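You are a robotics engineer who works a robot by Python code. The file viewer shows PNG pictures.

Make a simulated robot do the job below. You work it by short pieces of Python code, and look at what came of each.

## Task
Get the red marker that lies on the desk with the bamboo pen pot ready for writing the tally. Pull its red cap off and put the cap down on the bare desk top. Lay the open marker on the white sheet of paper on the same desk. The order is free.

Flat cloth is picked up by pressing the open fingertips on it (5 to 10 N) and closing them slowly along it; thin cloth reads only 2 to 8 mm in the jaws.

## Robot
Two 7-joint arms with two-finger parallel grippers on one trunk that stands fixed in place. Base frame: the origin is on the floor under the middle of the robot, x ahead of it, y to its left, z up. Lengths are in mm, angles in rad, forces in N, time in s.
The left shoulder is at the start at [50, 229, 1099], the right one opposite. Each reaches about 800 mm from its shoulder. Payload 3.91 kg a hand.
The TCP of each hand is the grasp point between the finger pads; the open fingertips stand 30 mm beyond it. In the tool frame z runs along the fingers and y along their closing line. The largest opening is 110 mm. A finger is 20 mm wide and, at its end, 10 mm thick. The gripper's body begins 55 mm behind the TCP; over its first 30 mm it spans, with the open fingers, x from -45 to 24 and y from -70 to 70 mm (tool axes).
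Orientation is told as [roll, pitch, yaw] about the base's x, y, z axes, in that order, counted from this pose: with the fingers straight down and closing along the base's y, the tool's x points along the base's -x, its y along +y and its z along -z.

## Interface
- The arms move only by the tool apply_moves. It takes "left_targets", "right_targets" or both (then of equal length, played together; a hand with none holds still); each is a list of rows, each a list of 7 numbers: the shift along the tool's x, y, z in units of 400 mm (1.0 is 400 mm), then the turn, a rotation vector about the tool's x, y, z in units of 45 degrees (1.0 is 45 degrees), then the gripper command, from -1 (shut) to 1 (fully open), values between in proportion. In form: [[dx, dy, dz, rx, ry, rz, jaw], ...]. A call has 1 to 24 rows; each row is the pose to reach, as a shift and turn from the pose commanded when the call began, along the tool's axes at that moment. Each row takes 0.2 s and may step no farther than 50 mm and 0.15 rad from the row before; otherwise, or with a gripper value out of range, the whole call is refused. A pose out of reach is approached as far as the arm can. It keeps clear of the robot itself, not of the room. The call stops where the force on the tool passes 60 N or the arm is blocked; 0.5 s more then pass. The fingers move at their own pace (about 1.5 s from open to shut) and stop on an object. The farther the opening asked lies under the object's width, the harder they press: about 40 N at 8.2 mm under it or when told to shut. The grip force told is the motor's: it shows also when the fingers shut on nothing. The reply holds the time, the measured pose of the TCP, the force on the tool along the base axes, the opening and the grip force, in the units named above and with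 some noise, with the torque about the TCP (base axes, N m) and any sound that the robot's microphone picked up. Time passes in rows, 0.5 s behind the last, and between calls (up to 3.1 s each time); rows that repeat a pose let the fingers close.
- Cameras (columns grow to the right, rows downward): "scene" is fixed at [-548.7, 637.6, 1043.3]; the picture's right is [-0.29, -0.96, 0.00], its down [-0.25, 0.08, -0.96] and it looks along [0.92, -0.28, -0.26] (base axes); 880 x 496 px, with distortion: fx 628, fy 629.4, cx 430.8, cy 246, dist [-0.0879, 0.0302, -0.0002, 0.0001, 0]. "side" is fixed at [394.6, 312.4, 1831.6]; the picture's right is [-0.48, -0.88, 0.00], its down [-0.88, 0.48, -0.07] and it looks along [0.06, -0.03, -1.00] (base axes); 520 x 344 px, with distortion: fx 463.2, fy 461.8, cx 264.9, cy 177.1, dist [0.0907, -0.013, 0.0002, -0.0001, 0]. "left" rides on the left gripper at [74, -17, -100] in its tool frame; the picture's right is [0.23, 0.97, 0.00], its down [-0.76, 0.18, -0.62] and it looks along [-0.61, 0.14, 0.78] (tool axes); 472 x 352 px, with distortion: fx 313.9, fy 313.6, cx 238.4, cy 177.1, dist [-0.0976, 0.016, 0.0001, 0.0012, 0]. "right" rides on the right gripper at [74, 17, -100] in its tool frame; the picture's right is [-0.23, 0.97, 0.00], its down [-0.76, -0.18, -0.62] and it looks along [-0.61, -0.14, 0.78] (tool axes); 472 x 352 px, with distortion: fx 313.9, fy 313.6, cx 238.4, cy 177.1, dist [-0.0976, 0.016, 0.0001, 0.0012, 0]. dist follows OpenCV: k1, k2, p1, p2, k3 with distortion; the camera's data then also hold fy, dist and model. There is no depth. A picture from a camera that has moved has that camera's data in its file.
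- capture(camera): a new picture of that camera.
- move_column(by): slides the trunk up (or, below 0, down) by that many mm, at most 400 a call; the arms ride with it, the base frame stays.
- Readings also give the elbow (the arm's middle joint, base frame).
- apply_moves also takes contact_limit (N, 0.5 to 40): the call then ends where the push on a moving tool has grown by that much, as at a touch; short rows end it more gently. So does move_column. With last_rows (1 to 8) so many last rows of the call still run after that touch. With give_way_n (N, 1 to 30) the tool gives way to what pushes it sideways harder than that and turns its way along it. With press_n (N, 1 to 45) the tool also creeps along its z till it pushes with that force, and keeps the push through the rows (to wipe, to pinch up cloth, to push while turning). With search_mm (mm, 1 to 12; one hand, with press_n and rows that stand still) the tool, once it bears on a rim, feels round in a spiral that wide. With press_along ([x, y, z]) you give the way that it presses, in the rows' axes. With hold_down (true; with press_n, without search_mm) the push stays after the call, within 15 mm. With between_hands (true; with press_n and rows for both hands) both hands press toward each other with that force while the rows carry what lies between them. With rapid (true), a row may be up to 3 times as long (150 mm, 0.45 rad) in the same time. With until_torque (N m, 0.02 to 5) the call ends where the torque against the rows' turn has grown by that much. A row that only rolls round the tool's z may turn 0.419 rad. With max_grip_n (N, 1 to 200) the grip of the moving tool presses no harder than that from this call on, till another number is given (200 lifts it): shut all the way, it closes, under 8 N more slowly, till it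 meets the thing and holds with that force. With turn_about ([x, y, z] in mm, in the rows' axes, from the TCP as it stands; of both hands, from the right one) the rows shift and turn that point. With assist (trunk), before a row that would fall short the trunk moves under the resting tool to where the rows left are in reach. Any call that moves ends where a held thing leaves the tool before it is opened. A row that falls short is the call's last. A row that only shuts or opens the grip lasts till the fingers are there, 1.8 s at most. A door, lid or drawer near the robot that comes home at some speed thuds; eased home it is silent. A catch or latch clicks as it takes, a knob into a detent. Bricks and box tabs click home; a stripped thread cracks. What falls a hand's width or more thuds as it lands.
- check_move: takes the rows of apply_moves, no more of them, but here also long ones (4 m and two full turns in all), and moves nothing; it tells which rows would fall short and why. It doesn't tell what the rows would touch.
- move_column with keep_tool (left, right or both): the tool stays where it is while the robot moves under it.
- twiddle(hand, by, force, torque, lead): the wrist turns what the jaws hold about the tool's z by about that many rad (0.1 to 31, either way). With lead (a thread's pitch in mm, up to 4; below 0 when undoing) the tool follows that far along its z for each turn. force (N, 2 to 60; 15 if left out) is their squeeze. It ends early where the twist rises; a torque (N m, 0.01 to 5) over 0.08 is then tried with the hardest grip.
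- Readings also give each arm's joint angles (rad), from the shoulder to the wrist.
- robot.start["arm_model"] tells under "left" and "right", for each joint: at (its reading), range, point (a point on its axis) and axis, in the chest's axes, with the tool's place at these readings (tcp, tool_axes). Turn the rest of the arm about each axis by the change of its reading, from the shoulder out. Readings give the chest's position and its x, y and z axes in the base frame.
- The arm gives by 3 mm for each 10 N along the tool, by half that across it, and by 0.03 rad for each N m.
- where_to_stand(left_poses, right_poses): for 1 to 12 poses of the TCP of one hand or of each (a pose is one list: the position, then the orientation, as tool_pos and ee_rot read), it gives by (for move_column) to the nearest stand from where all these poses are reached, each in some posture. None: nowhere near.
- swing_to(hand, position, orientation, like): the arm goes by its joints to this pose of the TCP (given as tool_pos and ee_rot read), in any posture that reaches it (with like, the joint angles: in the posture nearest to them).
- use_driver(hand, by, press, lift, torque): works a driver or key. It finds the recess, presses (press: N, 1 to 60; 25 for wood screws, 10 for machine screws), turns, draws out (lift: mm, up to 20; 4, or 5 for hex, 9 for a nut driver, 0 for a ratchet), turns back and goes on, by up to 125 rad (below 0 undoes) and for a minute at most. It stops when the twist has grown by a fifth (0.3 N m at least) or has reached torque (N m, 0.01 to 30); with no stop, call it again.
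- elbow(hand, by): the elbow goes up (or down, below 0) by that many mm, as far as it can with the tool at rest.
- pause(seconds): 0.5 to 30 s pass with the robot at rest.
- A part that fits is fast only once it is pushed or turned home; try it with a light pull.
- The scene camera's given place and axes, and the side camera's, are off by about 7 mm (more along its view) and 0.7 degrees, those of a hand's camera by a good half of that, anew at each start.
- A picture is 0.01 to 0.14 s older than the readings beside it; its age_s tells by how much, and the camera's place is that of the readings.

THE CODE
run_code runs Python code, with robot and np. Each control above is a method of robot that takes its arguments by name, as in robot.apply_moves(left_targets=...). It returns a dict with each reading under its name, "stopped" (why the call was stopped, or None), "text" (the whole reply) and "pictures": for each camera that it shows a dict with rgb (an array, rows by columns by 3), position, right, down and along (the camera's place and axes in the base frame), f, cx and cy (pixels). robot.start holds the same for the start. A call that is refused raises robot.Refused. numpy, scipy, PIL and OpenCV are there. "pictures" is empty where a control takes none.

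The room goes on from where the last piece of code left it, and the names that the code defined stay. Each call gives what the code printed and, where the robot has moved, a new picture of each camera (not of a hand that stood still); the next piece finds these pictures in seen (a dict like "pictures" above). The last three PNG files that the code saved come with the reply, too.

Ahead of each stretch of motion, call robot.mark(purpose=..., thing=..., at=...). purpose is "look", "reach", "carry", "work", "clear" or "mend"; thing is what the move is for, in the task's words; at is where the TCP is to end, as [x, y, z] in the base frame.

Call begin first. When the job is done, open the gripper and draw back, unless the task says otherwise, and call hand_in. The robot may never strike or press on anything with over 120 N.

Request:
begin()

```text
The code runs in /workdir/runs/start0.
t: 0.0
left_tool_pos: [318.3, 412.3, 1008.3]
left_ee_rot: [0.002, -0.001, 0.001]
left_wrist_force: [-0.7, 0.0, -0.3]
left_moment: [0.02, 0.01, 0.0]
left_opening: 110.1
left_finger_force: 0.1
left_joint angles: [0.586, 1.641, -0.272, 2.091, 1.782, -1.812, 0.518]
left_elbow: [55.0, 535.8, 1124.2]
right_tool_pos: [479.0, 37.8, 949.3]
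right_ee_rot: [-0.001, 0.0, 0.0]
right_wrist_force: [0.0, -0.5, 0.8]
right_moment: [-0.01, 0.02, 0.0]
right_opening: 110.1
right_finger_force: 0.1
right_joint angles: [1.602, 0.087, -1.48, 1.316, -1.564, 1.67, -1.911]
right_elbow: [362.5, -237.7, 1111.0]
trunk travel left (down, up): [-319.0, 184.0]
chest position: [-0.6, 0.6, 1098.4]
chest axes: [[1.0, 0.0004, 0.0], [-0.0004, 1.0, 0.0], [0.0, 0.0, 1.0]]
at 0 s; pictures: scene, right, left, side
```

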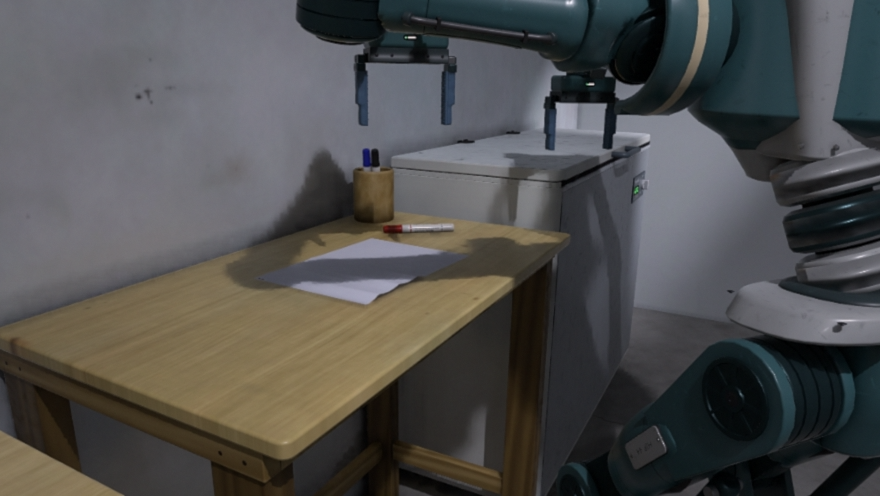

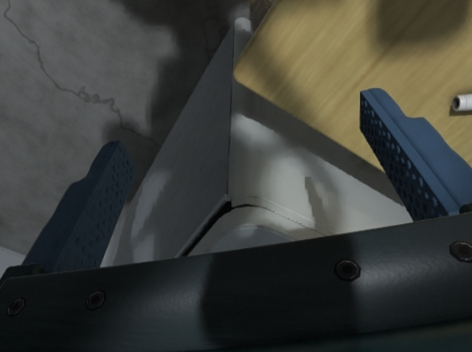

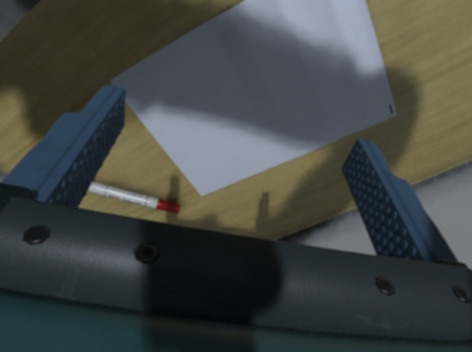

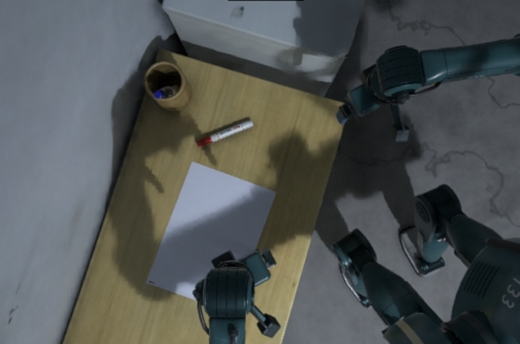

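```python
import cv2, json
from PIL import Image
S=robot.start
print(S.keys())
print(json.dumps(S['arm_model'],default=lambda o: np.array(o).tolist()))
P=S['pictures']
for k,p in P.items():
    print(k,{a:(b if a!='rgb' else b.shape) for a,b in p.items()})
def crop(p,x0,y0,x1,y1,s,name):
    im=Image.fromarray(p['rgb'][y0:y1,x0:x1]).resize(((x1-x0)*s,(y1-y0)*s),Image.BICUBIC); im.save(name)
crop(P['side'],170,90,290,180,8,'a.png')
crop(P['scene'],340,190,480,270,8,'b.png')
crop(P['left'],70,160,210,240,8,'c.png')
```

```text
dict_keys(['stopped', 'text', 't', 'left_tool_pos', 'left_ee_rot', 'left_wrist_force', 'left_moment', 'left_opening', 'left_finger_force', 'left_joint angles', 'left_elbow', 'right_tool_pos', 'right_ee_rot', 'right_wrist_force', 'right_moment', 'right_opening', 'right_finger_force', 'right_joint angles', 'right_elbow', 'trunk travel left (down, up)', 'chest position', 'chest axes', 'pictures', 'arm_model'])
{"left": {"at": [0.58573, 1.64009, -0.27245, 2.0916, 1.78233, -1.81218, 0.51784], "range": [[-1.15192, 2.96706], [-0.40143, 2.56563], [-2.56563, 2.56563], [0.03491, 2.51327], [-2.86234, 2.86234], [-2.00713, 2.00713], [-3.00197, 3.00197]], "point": [[50.0, 164.6, 0.0], [50.0, 229.0, 0.0], [46.4, 321.8, 5.4], [57.1, 538.6, 24.1], [147.0, 510.0, 51.1], [319.1, 412.1, 99.9], [319.1, 412.1, 44.9]], "axis": [[0.0, -1.0, 0.0], [0.8333, 0.0, 0.5528], [0.0383, -0.9976, -0.0578], [0.307, 0.0668, -0.9494], [-0.8439, 0.4802, -0.2391], [-0.4946, -0.8691, 0.0001], [0.0, 0.0, 1.0]], "slides": [false, false, false, false, false, false, false], "tcp": [319.1, 412.0, -90.1], "tool_axes": [[-1.0, -0.0004, 0.0], [-0.0004, 1.0, 0.0], [0.0, 0.0, -1.0]]}, "right": {"at": [1.60186, 0.08744, -1.47934, 1.31528, -1.56434, 1.67011, -1.91096], "range": [[-1.15192, 2.96706],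 [-0.40143, 2.56563], [-2.56563, 2.56563], [0.03491, 2.51327], [-2.86234, 2.86234], [-2.00713, 2.00713], [-3.00197, 3.00197]], "point": [[50.0, -164.6, 0.0], [50.0, -229.0, 0.0], [142.6, -237.1, 2.9], [360.3, -236.2, 11.5], [411.2, -152.9, 21.1], [479.1, 38.4, 41.3], [479.1, 38.4, -13.7]], "axis": [[0.0, -1.0, 0.0], [0.0311, 0.0, -0.9995], [0.9957, -0.0873, 0.031], [-0.039, -0.091, 0.9951], [0.333, 0.9377, 0.0988], [-0.9424, 0.3346, 0.0002], [-0.0003, -0.0003, -1.0]], "slides": [false, false, false, false, false, false, false], "tcp": [479.0, 38.3, -148.7], "tool_axes": [[-1.0, 0.0011, 0.0003], [0.0011, 1.0, -0.0003], [-0.0003, -0.0003, -1.0]]}}
scene {'position': array([-548.7,  637.6, 1043.3]), 'right': array([-0.2934, -0.956 ,  0.    ]), 'down': array([-0.2522,  0.0774, -0.9646]), 'along': array([ 0.9221, -0.283 , -0.2638]), 'f': 628.0, 'cx': 430.8, 'cy': 246.0, 'fy': 629.4, 'dist': array([-0.0879,  0.0302, -0.0002,  0.0001,  0.    ]), 'model': 'radial', 'age_s': 0.047, 'rgb': (496, 880, 3)}
right {'position': array([ 403.6,   55. , 1051.1]), 'right': array([ 2.276e-01,  9.738e-01, -3.000e-04]), 'down': array([ 0.7618, -0.1778,  0.6229]), 'along': array([ 0.6065, -0.1421, -0.7822]), 'f': 313.9, 'cx': 238.4, 'cy': 177.1, 'fy': 313.6, 'dist': array([-0.0976,  0.016 ,  0.0001,  0.0012,  0.    ]), 'model': 'radial', 'age_s': 0.046, 'rgb': (352, 472, 3)}
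left {'position': array([ 244.9,  394.1, 1107.2]), 'right': array([-2.267e-01,  9.740e-01, -6.000e-04]), 'down': array([0.7619, 0.1779, 0.6228]), 'along': array([ 0.6067,  0.1408, -0.7824]), 'f': 313.9, 'cx': 238.4, 'cy': 177.1, 'fy': 313.6, 'dist': array([-0.0976,  0.016 ,  0.0001,  0.0012,  0.    ]), 'model': 'radial', 'age_s': 0.049, 'rgb': (352, 472, 3)}
side {'position': array([ 394.6,  312.4, 1831.6]), 'right': array([-0.4797, -0.8774,  0.    ]), 'down': array([-0.8751,  0.4785, -0.0719]), 'along': array([ 0.0631, -0.0345, -0.9974]), 'f': 463.2, 'cx': 264.9, 'cy': 177.1, 'fy': 461.8, 'dist': array([ 0.0907, -0.013 ,  0.0002, -0.0001,  0.    ]), 'model': 'radial', 'age_s': 0.039, 'rgb': (344, 520, 3)}
at 0 s; pictures: a.png, b.png, c.png
```

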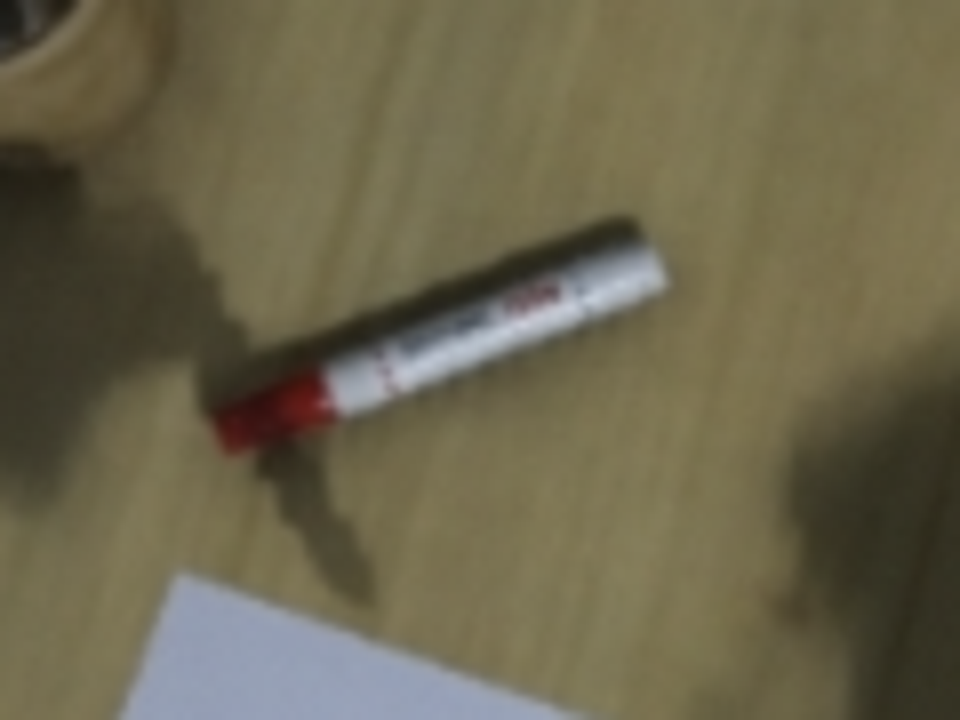

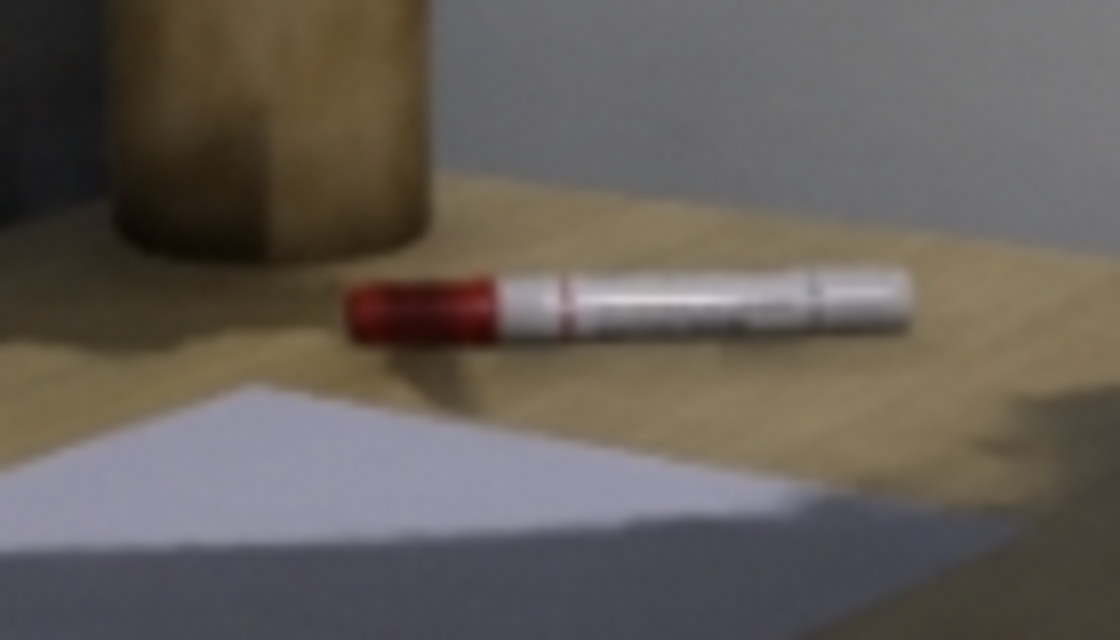

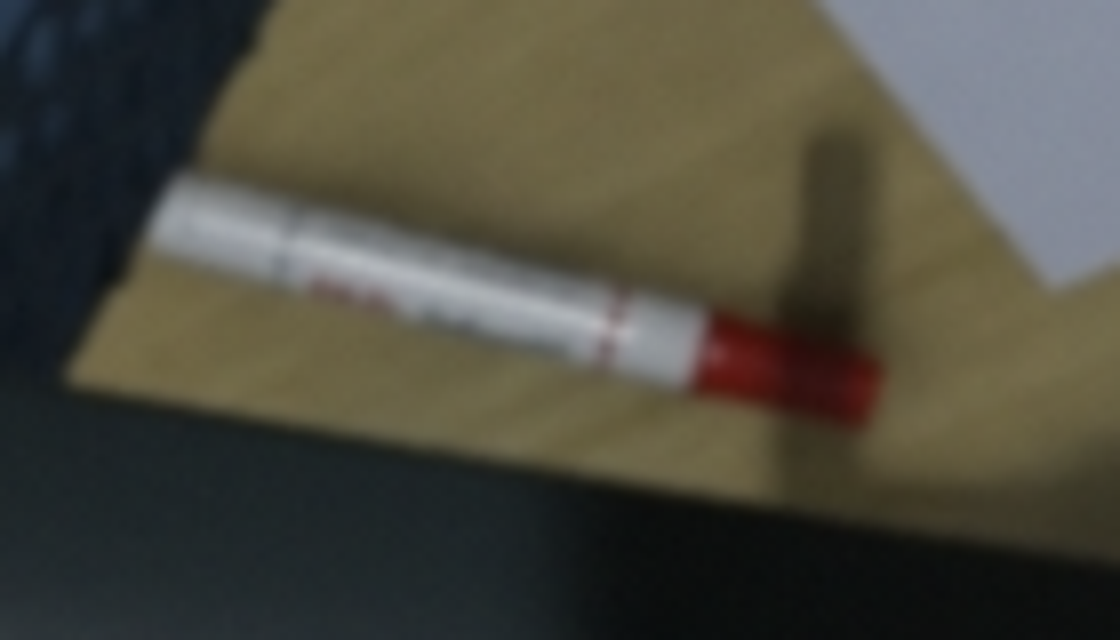

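```python
from scipy.spatial.transform import Rotation as Rot
def ray(p,u,v):
    K=np.array([[p['f'],0,p['cx']],[0,p['fy'],p['cy']],[0,0,1]])
    x,y=cv2.undistortPoints(np.array([[[u,v]]],float),K,np.array(p['dist']))[0,0]
    d=x*np.array(p['right'])+y*np.array(p['down'])+np.array(p['along'])
    return np.array(p['position'],float),d/np.linalg.norm(d)
def proj(p,X):
    X=np.atleast_2d(X)-p['position']
    c=np.stack([X@p['right'],X@p['down'],X@p['along']],1)
    K=np.array([[p['f'],0,p['cx']],[0,p['fy'],p['cy']],[0,0,1]])
    return cv2.projectPoints(c,np.zeros(3),np.zeros(3),K,np.array(p['dist']))[0][:,0]
def tri(rs):
    A=np.zeros((3,3));b=np.zeros(3)
    for o,d in rs:
        M=np.eye(3)-np.outer(d,d);A+=M;b+=M@o
    X=np.linalg.solve(A,b)
    return X,[round(float(np.linalg.norm(np.cross(X-o,d))),1) for o,d in rs]
def onz(p,u,v,z):
    o,d=ray(p,u,v);return o+d*(z-o[2])/d[2]
def uc(x0,y0,s,u,v): return (x0+(u+.5)/s-.5,y0+(v+.5)/s-.5)
np.set_printoptions(precision=1,suppress=True)
pts={'capend':dict(side=uc(170,90,8,219,436),scene=uc(340,190,8,347,314),left=uc(70,160,8,877,394)),
'joint':dict(side=uc(170,90,8,329,395),scene=uc(340,190,8,497,310),left=uc(70,160,8,703,352)),
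'tail':dict(side=uc(170,90,8,660,265),scene=uc(340,190,8,912,297)),
'pc1':dict(side=uc(170,90,8,179,572),scene=uc(340,190,8,254,384),left=uc(70,160,8,1054,291)),
'pc2':dict(side=(275.5,193),scene=(469,255),left=(111,80)),
'pc3':dict(side=(147,283),scene=(260,278),left=(396,116)),
'dc':dict(side=(345,104),scene=(571,236),right=(233,73)),
}
for k,v in pts.items():
    print(k,*tri([ray(P[c],*uv) for c,uv in v.items()]))
crop(P['right'],392,60,472,140,8,'a.png')
crop(P['side'],60,20,380,344,3,'b.png')
crop(P['scene'],230,130,600,330,3,'c.png')
```

```text
capend [606.2 379.5 753.3] [2.5, 1.7, 3.0]
joint [601.7 344.6 753.3] [1.5, 1.5, 2.7]
tail [590.4 240.4 753. ] [0.6, 0.6]
pc1 [577.6 409.3 745.6] [2.5, 1.4, 3.2]
pc2 [417.2 272.7 744.2] [2.2, 1.3, 2.7]
pc3 [377.  625.9 752.9] [2.1, 5.1, 4.7]
dc [520.4  21.2 733.5] [6.1, 3.1, 5.6]
at 0 s; pictures: a.png, b.png, c.png
```

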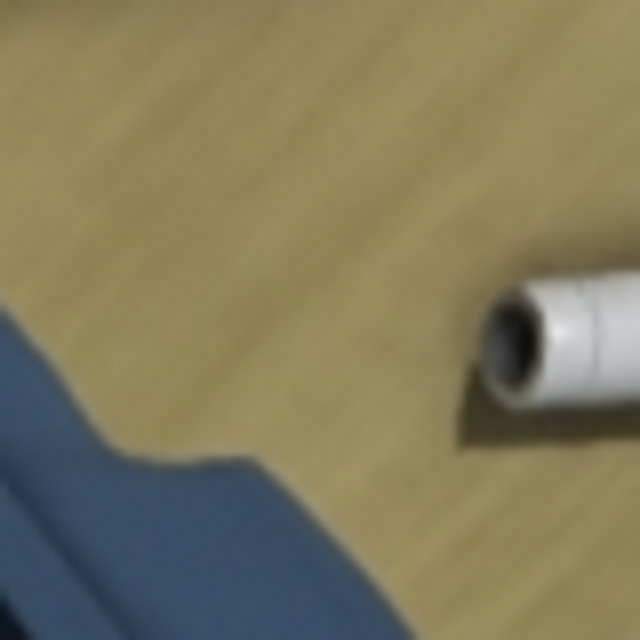

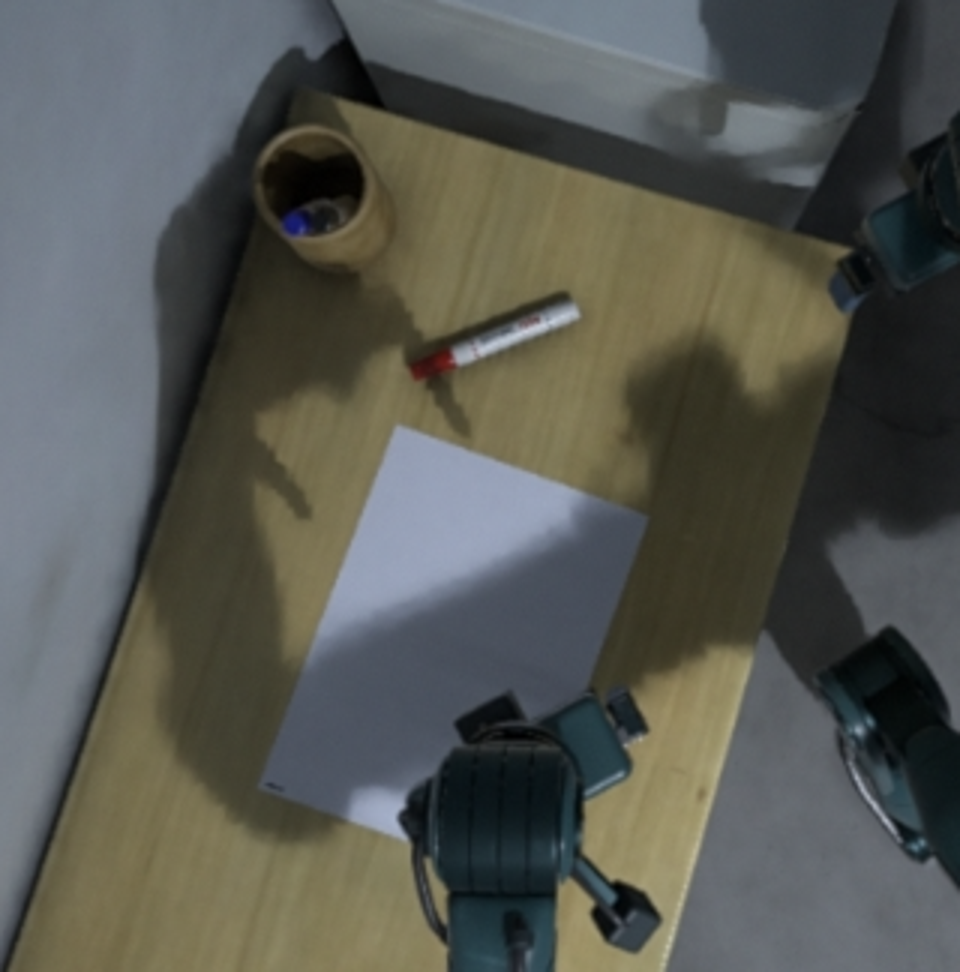

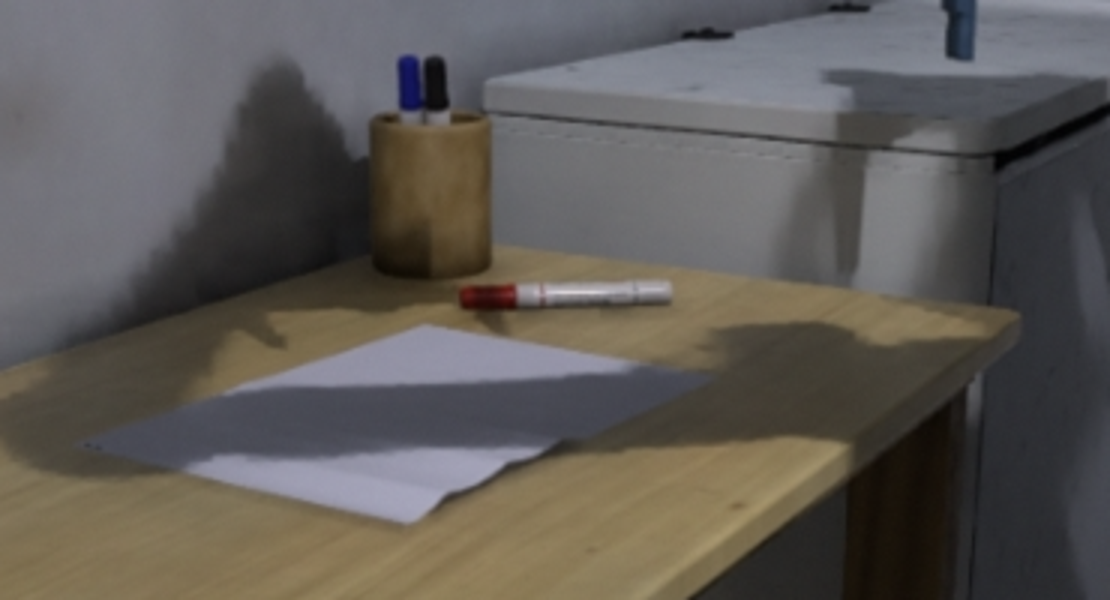

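```python
R0=np.diag([-1.,1,-1])
def R_of(rpy): return Rot.from_euler('xyz',rpy).as_matrix()@R0
def rpy_of(R): return Rot.from_matrix(R@R0).as_euler('xyz')
def Rax(a,t): return Rot.from_rotvec(np.array(a,float)/np.linalg.norm(a)*t).as_matrix()
def jaw(mm): return float(np.clip(mm/55-1,-1,1))
cmd={h:[np.array(S[h+'_tool_pos'],float),R_of(S[h+'_ee_rot'])] for h in('left','right')}
def rows_of(h,poses):
    p0,Rr=cmd[h]
    return [list(map(float,np.r_[Rr.T@(p-p0)/400,Rot.from_matrix(Rr.T@R).as_rotvec()/(np.pi/4),j])) for p,R,j in poses]
def steps(h,poses):
    pp=[tuple(cmd[h])]+[(p,R) for p,R,_ in poses]
    return max(np.linalg.norm(b[0]-a[0]) for a,b in zip(pp,pp[1:])),max(Rot.from_matrix(a[1].T@b[1]).magnitude() for a,b in zip(pp,pp[1:]))
print('pot top',tri([ray(P['side'],*uc(60,20,3,312,183)),ray(P['scene'],*uc(230,130,3,431,119))]))
print('pen top',tri([ray(P['side'],*uc(60,20,3,293,224)),ray(P['scene'],*uc(230,130,3,408,57))]))
print('freezer corner',tri([ray(P['right'],232,208),ray(P['scene'],*uc(230,130,3,990,122))]))
for n,uv in dict(c_back=(300,90),c_front=(860,248),front2=(665,968),back2=(12,965)).items(): print(n,onz(P['side'],*uc(60,20,3,*uv),744))
print('tail by right',tri([ray(P['right'],*uc(392,60,8,512,345)),ray(P['side'],*pts['tail']['side']),ray(P['scene'],*pts['tail']['scene'])]))
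yawp=np.arctan2(379.5-240.4,606.2-590.4);print(np.degrees(yawp))
Lp=(np.array([596.5,295,777.]),R_of([0,0,yawp]))
yawm=np.radians(-60);el=np.radians(45)
RLm=R_of([0,-el,yawm]); a=-RLm[:,0]; print('a',a*100)
J=np.array([440,250,890.])
Lm=(J-50*a-24*RLm[:,2],RLm)
Ld=(np.array([397,449,777.]),R_of([0,0,np.radians(-50)]))
# right: z along -a, closing along left z, camera toward robot
zr=-a; yr=-RLm[:,2]; xr=np.cross(yr,zr); RRa=np.stack([xr,yr,zr],1); print('xr',xr*100)
lean=np.radians(-20)
RRm=RRa@Rax([0,1,0],lean); print('z right',RRm[:,2]*100,rpy_of(RRm)*57.3)
Rm=(J+12*a-30*RRm[:,2],RRm)
RRd=R_of([0,0,np.radians(30)])@Rax([0,1,0],lean); print(RRd[:,2]*100)
Rd=(np.array([510,195,756.])-30*RRd[:,2],RRd)
r=robot.check_move(left_targets=rows_of('left',[(Lp[0]+[0,0,70],Lp[1],0),(*Lp,0),(Lp[0]+[-80,0,90],R_of([0,-.3,.2]),0),(*Lm,0),(*Ld,0)]));print(r['text'])
r=robot.check_move(right_targets=rows_of('right',[(Rm[0]+60*a,RRm,0),(*Rm,0),(Rm[0]+60*a,RRm,0),(Rd[0]+[0,0,50],RRd,0),(*Rd,0)]));print(r['text'])
```

```text
pot top (array([742.2, 368.3, 850.9]), [0.6, 0.6])
pen top (array([706.5, 390.4, 898.8]), [0.3, 0.3])
freezer corner (array([591.3,   8.4, 853.9]), [3.3, 3.3])
c_back [850.4 348.  744. ]
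c_front [527.2  19.9 744. ]
front2 [114.6 423.  744. ]
back2 [355.2 847.2 744. ]
tail by right (array([587.3, 242.9, 755.9]), [4.0, 3.7, 2.1])
83.5196989518491
a [ 35.4 -61.2  70.7]
xr [-86.6 -50.    0. ]
z right [ -3.6  74.6 -66.4] [ 46.8 -14.   15.6]
[ 29.6  17.1 -94. ]
every row is in reach
every row is in reach
at 0 s; pictures: scene, side
```

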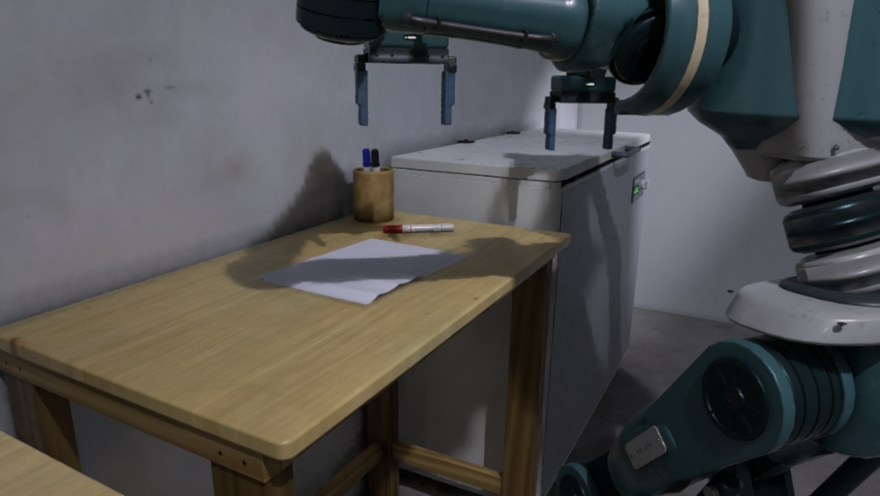

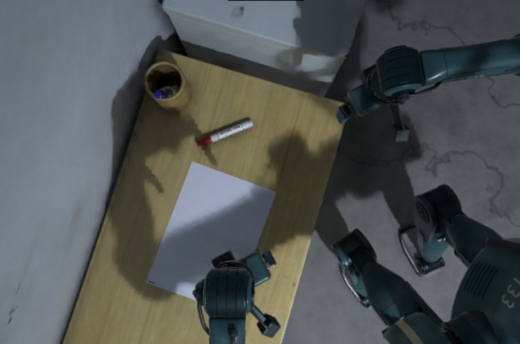

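```python
def ease(n,ramp=0.3):
    t=(np.arange(n)+.5)/n; v=np.minimum(1,np.minimum(t,1-t)/ramp); return np.cumsum(v)/v.sum()
def slerp(Ra,Rb,s): return Ra@Rot.from_rotvec(Rot.from_matrix(Ra.T@Rb).as_rotvec()*s).as_matrix()
def bez(c,s):
    c=[np.array(x,float) for x in c]
    while len(c)>1: c=[(1-s)*a+s*b for a,b in zip(c,c[1:])]
    return c[0]
def path(h,p,R,j,n,via=(),ramp=.3):
    p0,Ra=cmd[h]
    return [(bez([p0,*via,p],s),slerp(Ra,R,s),j) for s in ease(n,ramp)]
def run(left=None,right=None,**kw):
    a={}
    if left: a['left_targets']=rows_of('left',left)
    if right: a['right_targets']=rows_of('right',right)
    r=robot.apply_moves(**a,**kw)
    for h,ps in(('left',left),('right',right)):
        if ps:
            cmd[h]=[np.array(ps[-1][0]),ps[-1][1]] if not r['stopped'] else [np.array(r[h+'_tool_pos'],float),R_of(r[h+'_ee_rot'])]
    print(r['text']); return r
pre=np.array([596.,295,835])
ps=path('left',pre,Lp[1],jaw(45),15,via=[[580,300,950]])
print(steps('left',ps))
robot.mark(purpose='reach',thing='red marker',at=[596,295,777])
r=run(left=ps)
```

```text
(np.float64(45.02532538275988), 0.1380026025867893)
t: 3.5
left_tool_pos: [597.0, 295.3, 834.8]
left_ee_rot: [0.0, 0.003, 1.457]
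left_wrist_force: [0.2, -0.3, -0.4]
left_moment: [0.03, 0.03, -0.04]
left_opening: 45.4
left_finger_force: 0.0
left_joint angles: [1.216, 0.56, -1.089, 0.99, 1.168, -1.637, 1.799]
left_elbow: [307.1, 378.9, 1014.2]
right_tool_pos: [479.0, 37.8, 949.3]
right_ee_rot: [-0.001, 0.0, 0.0]
right_wrist_force: [0.4, 0.4, 0.1]
right_moment: [0.0, 0.03, 0.02]
right_opening: 110.1
right_finger_force: 0.1
right_joint angles: [1.602, 0.087, -1.48, 1.314, -1.564, 1.67, -1.911]
right_elbow: [362.5, -237.7, 1111.0]
left joints allow a turn about the tool's z of: [4.712, -1.222]
trunk travel left (down, up): [-319.0, 184.0]
chest position: [-0.6, 0.6, 1098.7]
chest axes: [[1.0, 0.0, -0.0001], [0.0, 1.0, 0.0], [0.0001, 0.0, 1.0]]
at 4 s; pictures: scene, left, side
```

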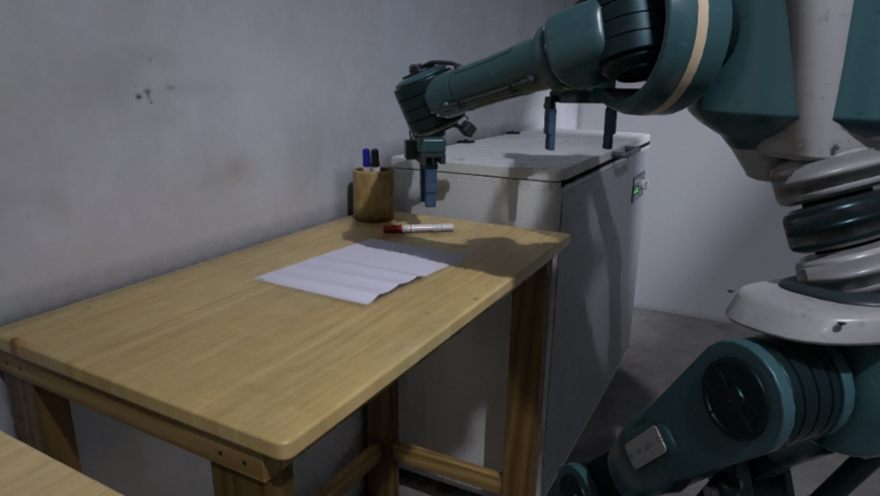

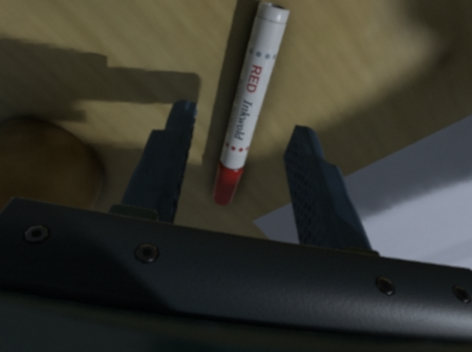

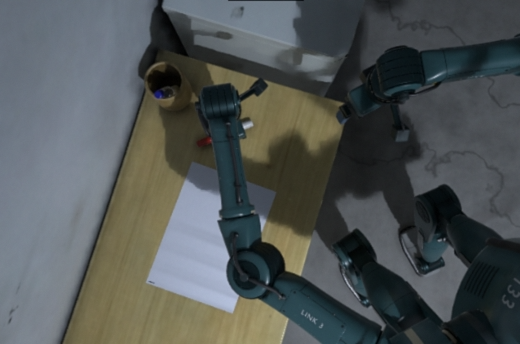

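```python
P1=dict(seen)
p=P1['left']
print({a:b for a,b in p.items() if a!='rgb'})
def cropg(p,x0,y0,x1,y1,s,name,g=0.6):
    a=(255*(p['rgb'][y0:y1,x0:x1]/255.)**g).astype(np.uint8)
    Image.fromarray(a).resize(((x1-x0)*s,(y1-y0)*s),Image.BICUBIC).save(name)
cropg(p,150,0,350,240,5,'a.png')
cropg(P1['scene'],370,150,480,250,9,'b.png')
cropg(P1['scene'],240,225,480,315,5,'c.png',1)
T=np.array(r['left_tool_pos']);RT=R_of(r['left_ee_rot'])
for sy in(-1,1):
    for sx in (-1,1):
        X=T+RT@[10*sx,22.7*sy,30]
        print(sx,sy,(proj(p,X)[0]-[150,0]+.5)*5,(proj(P1['scene'],X)[0]-[370,150]+.5)*9)
```

```text
{'position': array([606.4, 218.8, 934.5]), 'right': array([-1. , -0.1,  0. ]), 'down': array([-0.1,  0.8,  0.6]), 'along': array([-0.1,  0.6, -0.8]), 'f': 313.9, 'cx': 238.4, 'cy': 177.1, 'fy': 313.6, 'dist': array([-0.1,  0. ,  0. ,  0. ,  0. ]), 'model': 'radial', 'age_s': 0.043}
-1 -1 [197.8 718.8] [447.5 452.7]
1 -1 [227.9 535.5] [537.4 449.2]
-1 1 [643.6 804.6] [483.  493.6]
1 1 [707.8 635.8] [576.1 489.8]
at 4 s; pictures: a.png, b.png, c.png
```

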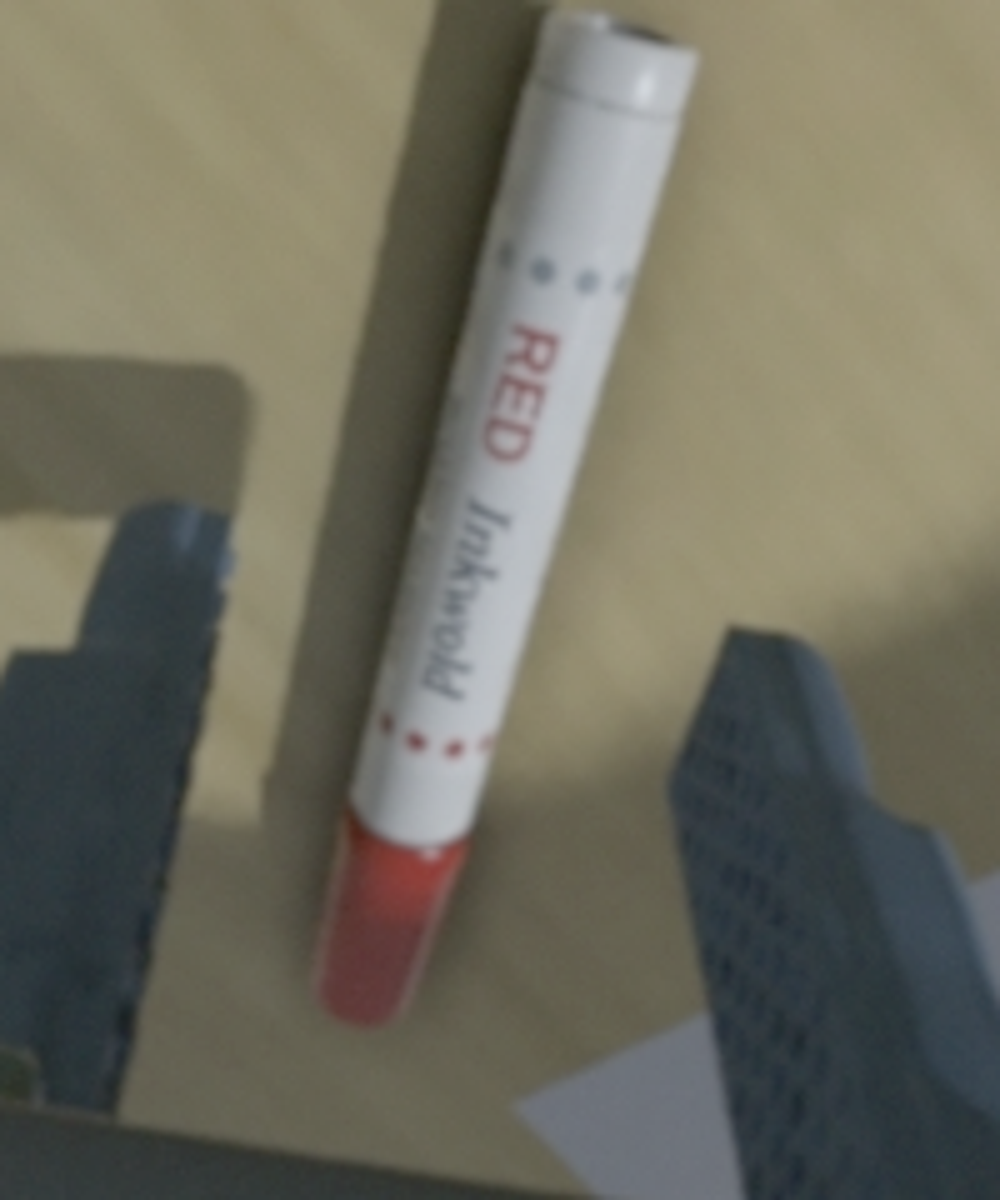

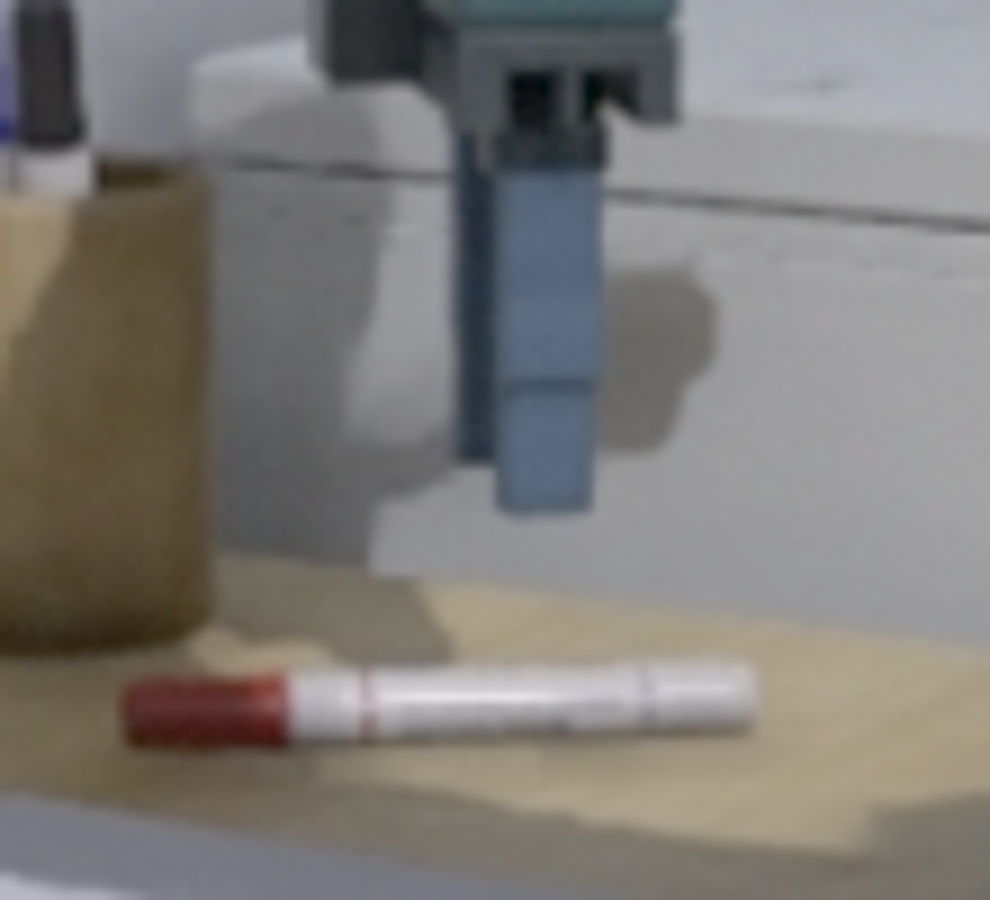

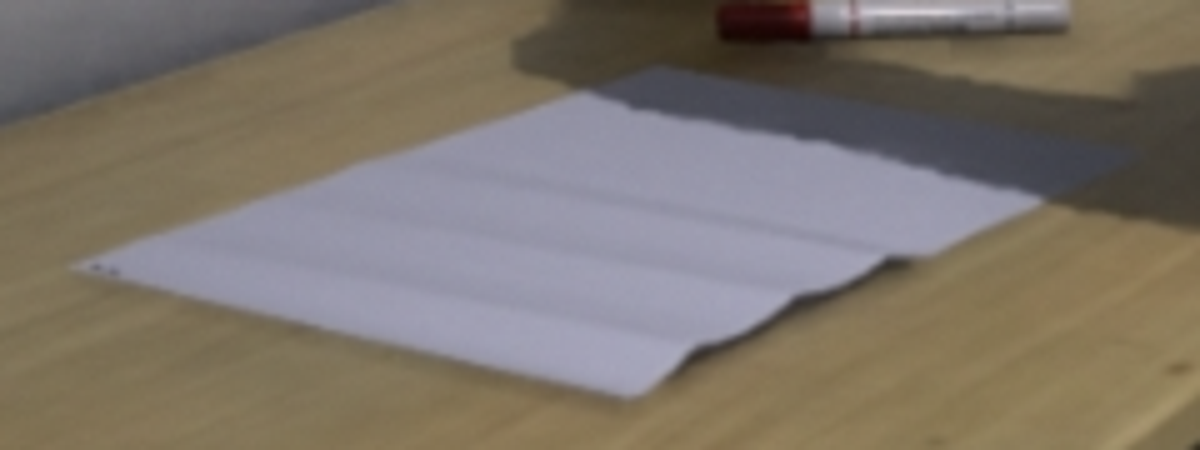

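```python
from scipy.optimize import least_squares
cams=['scene','side','left','right']
def corr(p,e):
    M=np.stack([p['right'],p['down'],p['along']],1)
    M2=M@Rot.from_rotvec(e[3:]).as_matrix()
    q=dict(p);q['position']=p['position']+M@e[:3];q['right'],q['down'],q['along']=M2.T
    return q
obs=[]
for k,v in pts.items():
    if k=='dc': continue
    for c,uv in v.items(): obs.append((c,P[c],k,uv,0.5 if k in('capend','joint','tail','pc1') else 1.2))
obs+= [('right',P['right'],'tail',uc(392,60,8,512,345),.7),
 ('left',P1['left'],'tail',uc(150,0,5,622,30),1),('left',P1['left'],'joint',uc(150,0,5,411,815),1),
 ('left',P1['left'],'capend',uc(150,0,5,362,995),1.5),('left',P1['left'],'pc1',uc(150,0,5,513,1105),.7)]
fix=[('left',P1['left'],T+RT@[10,22.7,30],uc(150,0,5,730,627),1.5),('left',P1['left'],T+RT@[-10,22.7,30],uc(150,0,5,668,790),1.5),('left',P1['left'],T+RT@[10,-22.7,30],uc(150,0,5,237,520),1.5),
('scene',P1['scene'],T+RT@[0,32.7,30],uc(370,150,9,545,512),.5),('scene',P1['scene'],T+RT@[-10,-22.7,30],uc(370,150,9,457,463),.5)]
TR=np.array(S['right_tool_pos']);RR=R_of(S['right_ee_rot'])
fix+=[('right',P['right'],TR+RR@[10,55,30],(361,91),2),('right',P['right'],TR+RR@[10,-55,30],(119,141),2)]
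names=['capend','joint','tail','pc1','pc2','pc3']
X0=np.array([tri([ray(P[c],*uv) for c,uv in pts[k].items()])[0] for k in names])
def res(x):
    E={c:x[6*i:6*i+6] for i,c in enumerate(cams)};X=dict(zip(names,x[24:].reshape(-1,3)));o=[]
    for c,p,k,uv,s in obs:o+=list((proj(corr(p,E[c]),X[k])[0]-uv)/s)
    for c,p,Xf,uv,s in fix:o+=list((proj(corr(p,E[c]),Xf)[0]-uv)/s)
    for c in cams:
        f=1 if c in('scene','side') else .55
        o+=list(E[c]/(f*np.array([4,4,7,.008,.008,.008])))
    o+=[(X['capend'][2]-X['tail'][2])/.5,(X['joint'][2]-X['tail'][2])/.5,(X['pc1'][2]-X['pc2'][2])/1,(X['pc1'][2]-X['pc3'][2])/1.5,(X['joint'][2]-X['pc1'][2]-8)/1]
    return np.array(o)
sol=least_squares(res,np.r_[np.zeros(24),X0.ravel()],x_scale='jac')
E={c:sol.x[6*i:6*i+6] for i,c in enumerate(cams)};X=dict(zip(names,sol.x[24:].reshape(-1,3)))
sd=np.sqrt(np.diag(np.linalg.inv(sol.jac.T@sol.jac)))[24:].reshape(-1,3)
print(sol.cost);[print(k,X[k],s) for k,s in zip(names,sd)];[print(c,E[c][:3],E[c][3:]*57.3) for c in cams]
q=corr(P1['left'],E['left']);z=X['joint'][2]
for l,rr in [((530,80),(686,112)),((352,802),(472,828)),((316,985),(410,1003))]:
    o,d1=ray(q,*uc(150,0,5,*l));o,d2=ray(q,*uc(150,0,5,*rr));dm=(d1+d2)/2;t=(z-o[2])/dm[2]
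    print(o+t*dm,'dia',np.linalg.norm(d1-d2)*t)
```

```text
17.876434262137714
capend [601.6 381.7 757.2] [0.8 0.7 0.8]
joint [597.4 347.1 757.3] [0.7 0.7 0.8]
tail [586.1 245.2 757.1] [0.6 0.7 0.8]
pc1 [573.3 411.1 749.5] [0.6 0.7 0.9]
pc2 [414.8 275.2 749.3] [1.6 1.3 1.2]
pc3 [376.5 627.8 751.2] [1.7 1.7 1.5]
scene [-2.2 -0.5 -5.4] [ 0.1  0.  -0.2]
side [-0.7  1.1  4.9] [-0.2 -0.1 -0.2]
left [-1.6  0.7  0.7] [-0.1  0.1 -0.2]
right [-0.2 -1.8  5.8] [-0.   0.3  0.2]
[586.8 252.1 757.3] dia 16.686653184061857
[597.1 347.1 757.3] dia 17.05670546765562
[600.9 381.4 757.3] dia 14.57217191503861
at 4 s; pictures: none, as the robot has not moved
```

```python
Rg=R_of([0,0,np.radians(83.8)])
G=np.array([591.5,299.,780.5])
robot.mark(purpose='reach',thing='red marker',at=G.tolist())
ps=path('left',G,Rg,jaw(45),6,via=[[591.5,299,810]])
ps+=[(G,Rg,-1)]
r=run(left=ps)
```

```text
t: 6.0
left_tool_pos: [591.3, 298.6, 780.9]
left_ee_rot: [0.0, 0.006, 1.463]
left_wrist_force: [0.5, -0.9, 0.2]
left_moment: [0.02, -0.01, -0.01]
left_opening: 14.7
left_finger_force: 39.8
left_joint angles: [1.143, 0.555, -1.129, 0.948, 1.166, -1.518, 1.785]
left_elbow: [302.3, 378.3, 988.8]
right_tool_pos: [479.0, 37.8, 949.3]
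right_ee_rot: [-0.001, 0.0, 0.0]
right_wrist_force: [-0.6, -0.1, -0.1]
right_moment: [-0.01, -0.04, -0.01]
right_opening: 110.1
right_finger_force: 0.0
right_joint angles: [1.602, 0.087, -1.48, 1.314, -1.564, 1.67, -1.911]
right_elbow: [362.5, -237.7, 1111.0]
left joints allow a turn about the tool's z of: [4.712, -1.222]
trunk travel left (down, up): [-319.0, 184.0]
chest position: [-0.6, 0.6, 1098.4]
chest axes: [[1.0, 0.0, 0.0], [0.0, 1.0, 0.0], [0.0, 0.0, 1.0]]
at 6 s; pictures: scene, left, side
```

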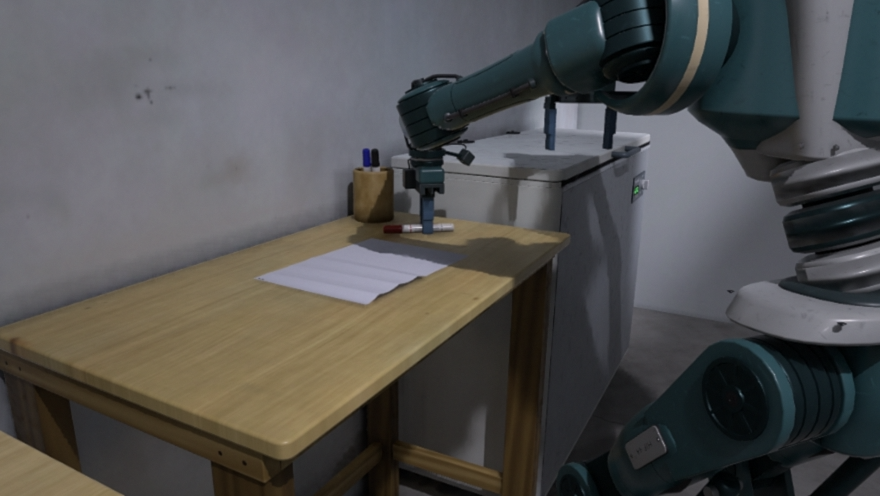

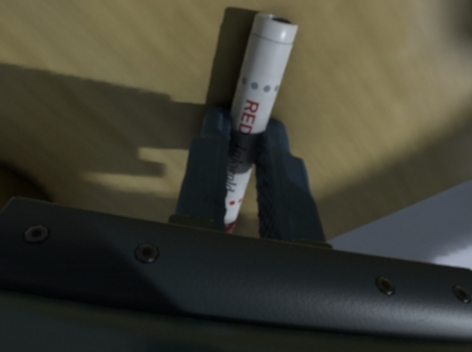

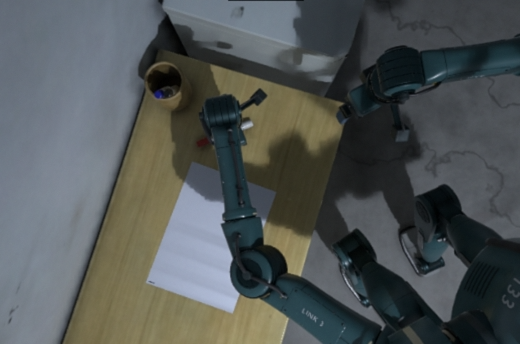

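```python
P2=dict(seen); r2=r
cropg(P2['scene'],370,190,480,250,9,'b.png')
cropg(P2['left'],170,0,330,250,4,'a.png')
T2=np.array(r['left_tool_pos']);R2=R_of(r['left_ee_rot'])
for k in('tail','joint','capend'): print(k,R2.T@(X[k]-T2),(proj(corr(P2['left'],E['left']),X[k])[0]-[170,0]+.5)*4)
jl=np.array([-48.7,0,23.6])   # cap joint in left tool frame
J=np.array([450,260,885.])
Lm=(J-RLm@jl,RLm)
Rm=(J+13*a-30*RRm[:,2],RRm)
Rpre=Rm[0]+45*a
print(Lm[0],Rm[0],Rpre)
n=24
sp=ease(n,.15); sr=np.r_[0,ease(n-1,.2)]
p0=cmd['left'][0];y0=np.radians(83.8)
pl=[(bez([p0,p0+[0,0,110],Lm[0]+[50,10,20],Lm[0]],s),slerp(Rg,RLm,t),-1) for s,t in zip(sp,sr)]
s2=np.r_[np.zeros(12),ease(12,.35)]
pr=[(bez([cmd['right'][0],Rpre+50*a,Rpre],s),slerp(cmd['right'][1],RRm,s),1 if s==0 else jaw(42)) for s in s2]
print(steps('left',pl),steps('right',pr))
for (p_,R_,_),(q_,Q_,_) in zip(pl,pr):
    cam=p_+R_@[74,-17,-100]
    print(p_,'tail z',(p_+R_@[54,0,24])[2].round(),'cap',p_+R_@[-84,0,24],'cam',cam,'R',q_)
print(robot.check_move(left_targets=rows_of('left',pl),right_targets=rows_of('right',pr))['text'])
```

```text
tail [53.5 -0.6 24.1] [429.7  65. ]
joint [-49.   -0.8  23.3] [201.5 854.4]
capend [-83.9  -1.3  23.2] [ 154.9 1009. ]
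[424.4 304.3 867.3] [455.7 229.6 914.1] [471.6 202.1 945.9]
(np.float64(13.319608333985412), 0.13883254674957302) (np.float64(26.268275724970565), 0.11792867931699924)
[591.5 299.  782.7] tail z 759.0 cap [600.6 382.5 758.7] cam [600.4 223.6 882.7] R [479.   37.8 949.3]
[591.2 299.  789.2] tail z 765.0 cap [601.6 382.4 765.4] cam [598.5 223.4 889.2] R [479.   37.8 949.3]
[590.2 299.2 799.4] tail z 775.0 cap [604.5 382.1 776.1] cam [592.6 223.  899.2] R [479.   37.8 949.3]
[587.6 299.5 812.5] tail z 787.0 cap [608.2 381.4 790.2] cam [581.7 222.8 911.7] R [479.   37.8 949.3]
[583.5 300.  824.4] tail z 798.0 cap [612.8 379.7 803.9] cam [566.1 223.5 922.5] R [479.   37.8 949.3]
[578.1 300.6 835. ] tail z 807.0 cap [618.2 376.2 817.2] cam [546.2 226.1 930.9] R [479.   37.8 949.3]
[571.7 301.3 844.2] tail z 815.0 cap [621.8 371.3 829.7] cam [525.3 230.8 937.2] R [479.   37.8 949.3]
[564.2 302.1 852.2] tail z 821.0 cap [623.5 365.3 841.4] cam [504.3 237.3 941.5] R [479.   37.8 949.3]
[555.8 302.9 858.9] tail z 826.0 cap [623.2 358.1 852.2] cam [483.4 245.5 943.9] R [479.   37.8 949.3]
[546.7 303.8 864.5] tail z 829.0 cap [620.8 350.  862.3] cam [463.  255.4 944.7] R [479.   37.8 949.3]
[536.9 304.6 869.1] tail z 831.0 cap [616.3 341.  871.5] cam [443.6 266.6 943.9] R [479.   37.8 949.3]
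[526.7 305.4 872.6] tail z 833.0 cap [609.8 331.4 879.8] cam [425.3 279.  941.8] R [479.   37.8 949.3]
[516.1 306.1 875.2] tail z 833.0 cap [601.3 321.3 887.2] cam [408.6 292.3 938.5] R [479.3  41.9 950.3]
[505.3 306.7 877. ] tail z 833.0 cap [591.  310.9 893.7] cam [393.6 306.2 934.2] R [480.1  53.7 953. ]
[494.4 307.2 877.9] tail z 831.0 cap [578.9 300.3 899.3] cam [380.5 320.4 929.1] R [481.3  72.5 956.8]
[483.5 307.5 878.1] tail z 830.0 cap [565.1 289.8 903.8] cam [369.6 334.7 923.4] R [482.3  96.9 960.9]
[472.8 307.7 877.7] tail z 827.0 cap [550.  279.5 907.4] cam [360.9 348.8 917.2] R [482.8 123.  963.8]
[462.4 307.6 876.6] tail z 825.0 cap [533.6 269.6 910.1] cam [354.6 362.3 910.7] R [482.3 145.7 964.5]
[452.4 307.3 875.1] tail z 822.0 cap [516.2 260.2 911.7] cam [350.7 374.9 904.1] R [480.9 165.1 962.9]
[442.9 306.7 873.1] tail z 819.0 cap [498.4 251.8 912.2] cam [348.9 386.2 897.7] R [478.5 181.  959.2]
[434.3 305.8 870.7] tail z 816.0 cap [482.6 245.6 911.5] cam [347.5 393.9 892.4] R [475.9 191.7 954.4]
[428.7 305.  868.8] tail z 814.0 cap [471.4 241.3 910.6] cam [347.6 398.8 888.6] R [473.6 198.  950. ]
[425.5 304.5 867.7] tail z 813.0 cap [464.8 238.9 909.9] cam [348.  401.5 886.4] R [472.1 201.1 947. ]
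[424.4 304.3 867.3] tail z 812.0 cap [462.6 238.1 909.7] cam [348.2 402.3 885.6] R [471.6 202.1 945.9]
every row is in reach
at 6 s; pictures: scene, side, b.png, a.png
```

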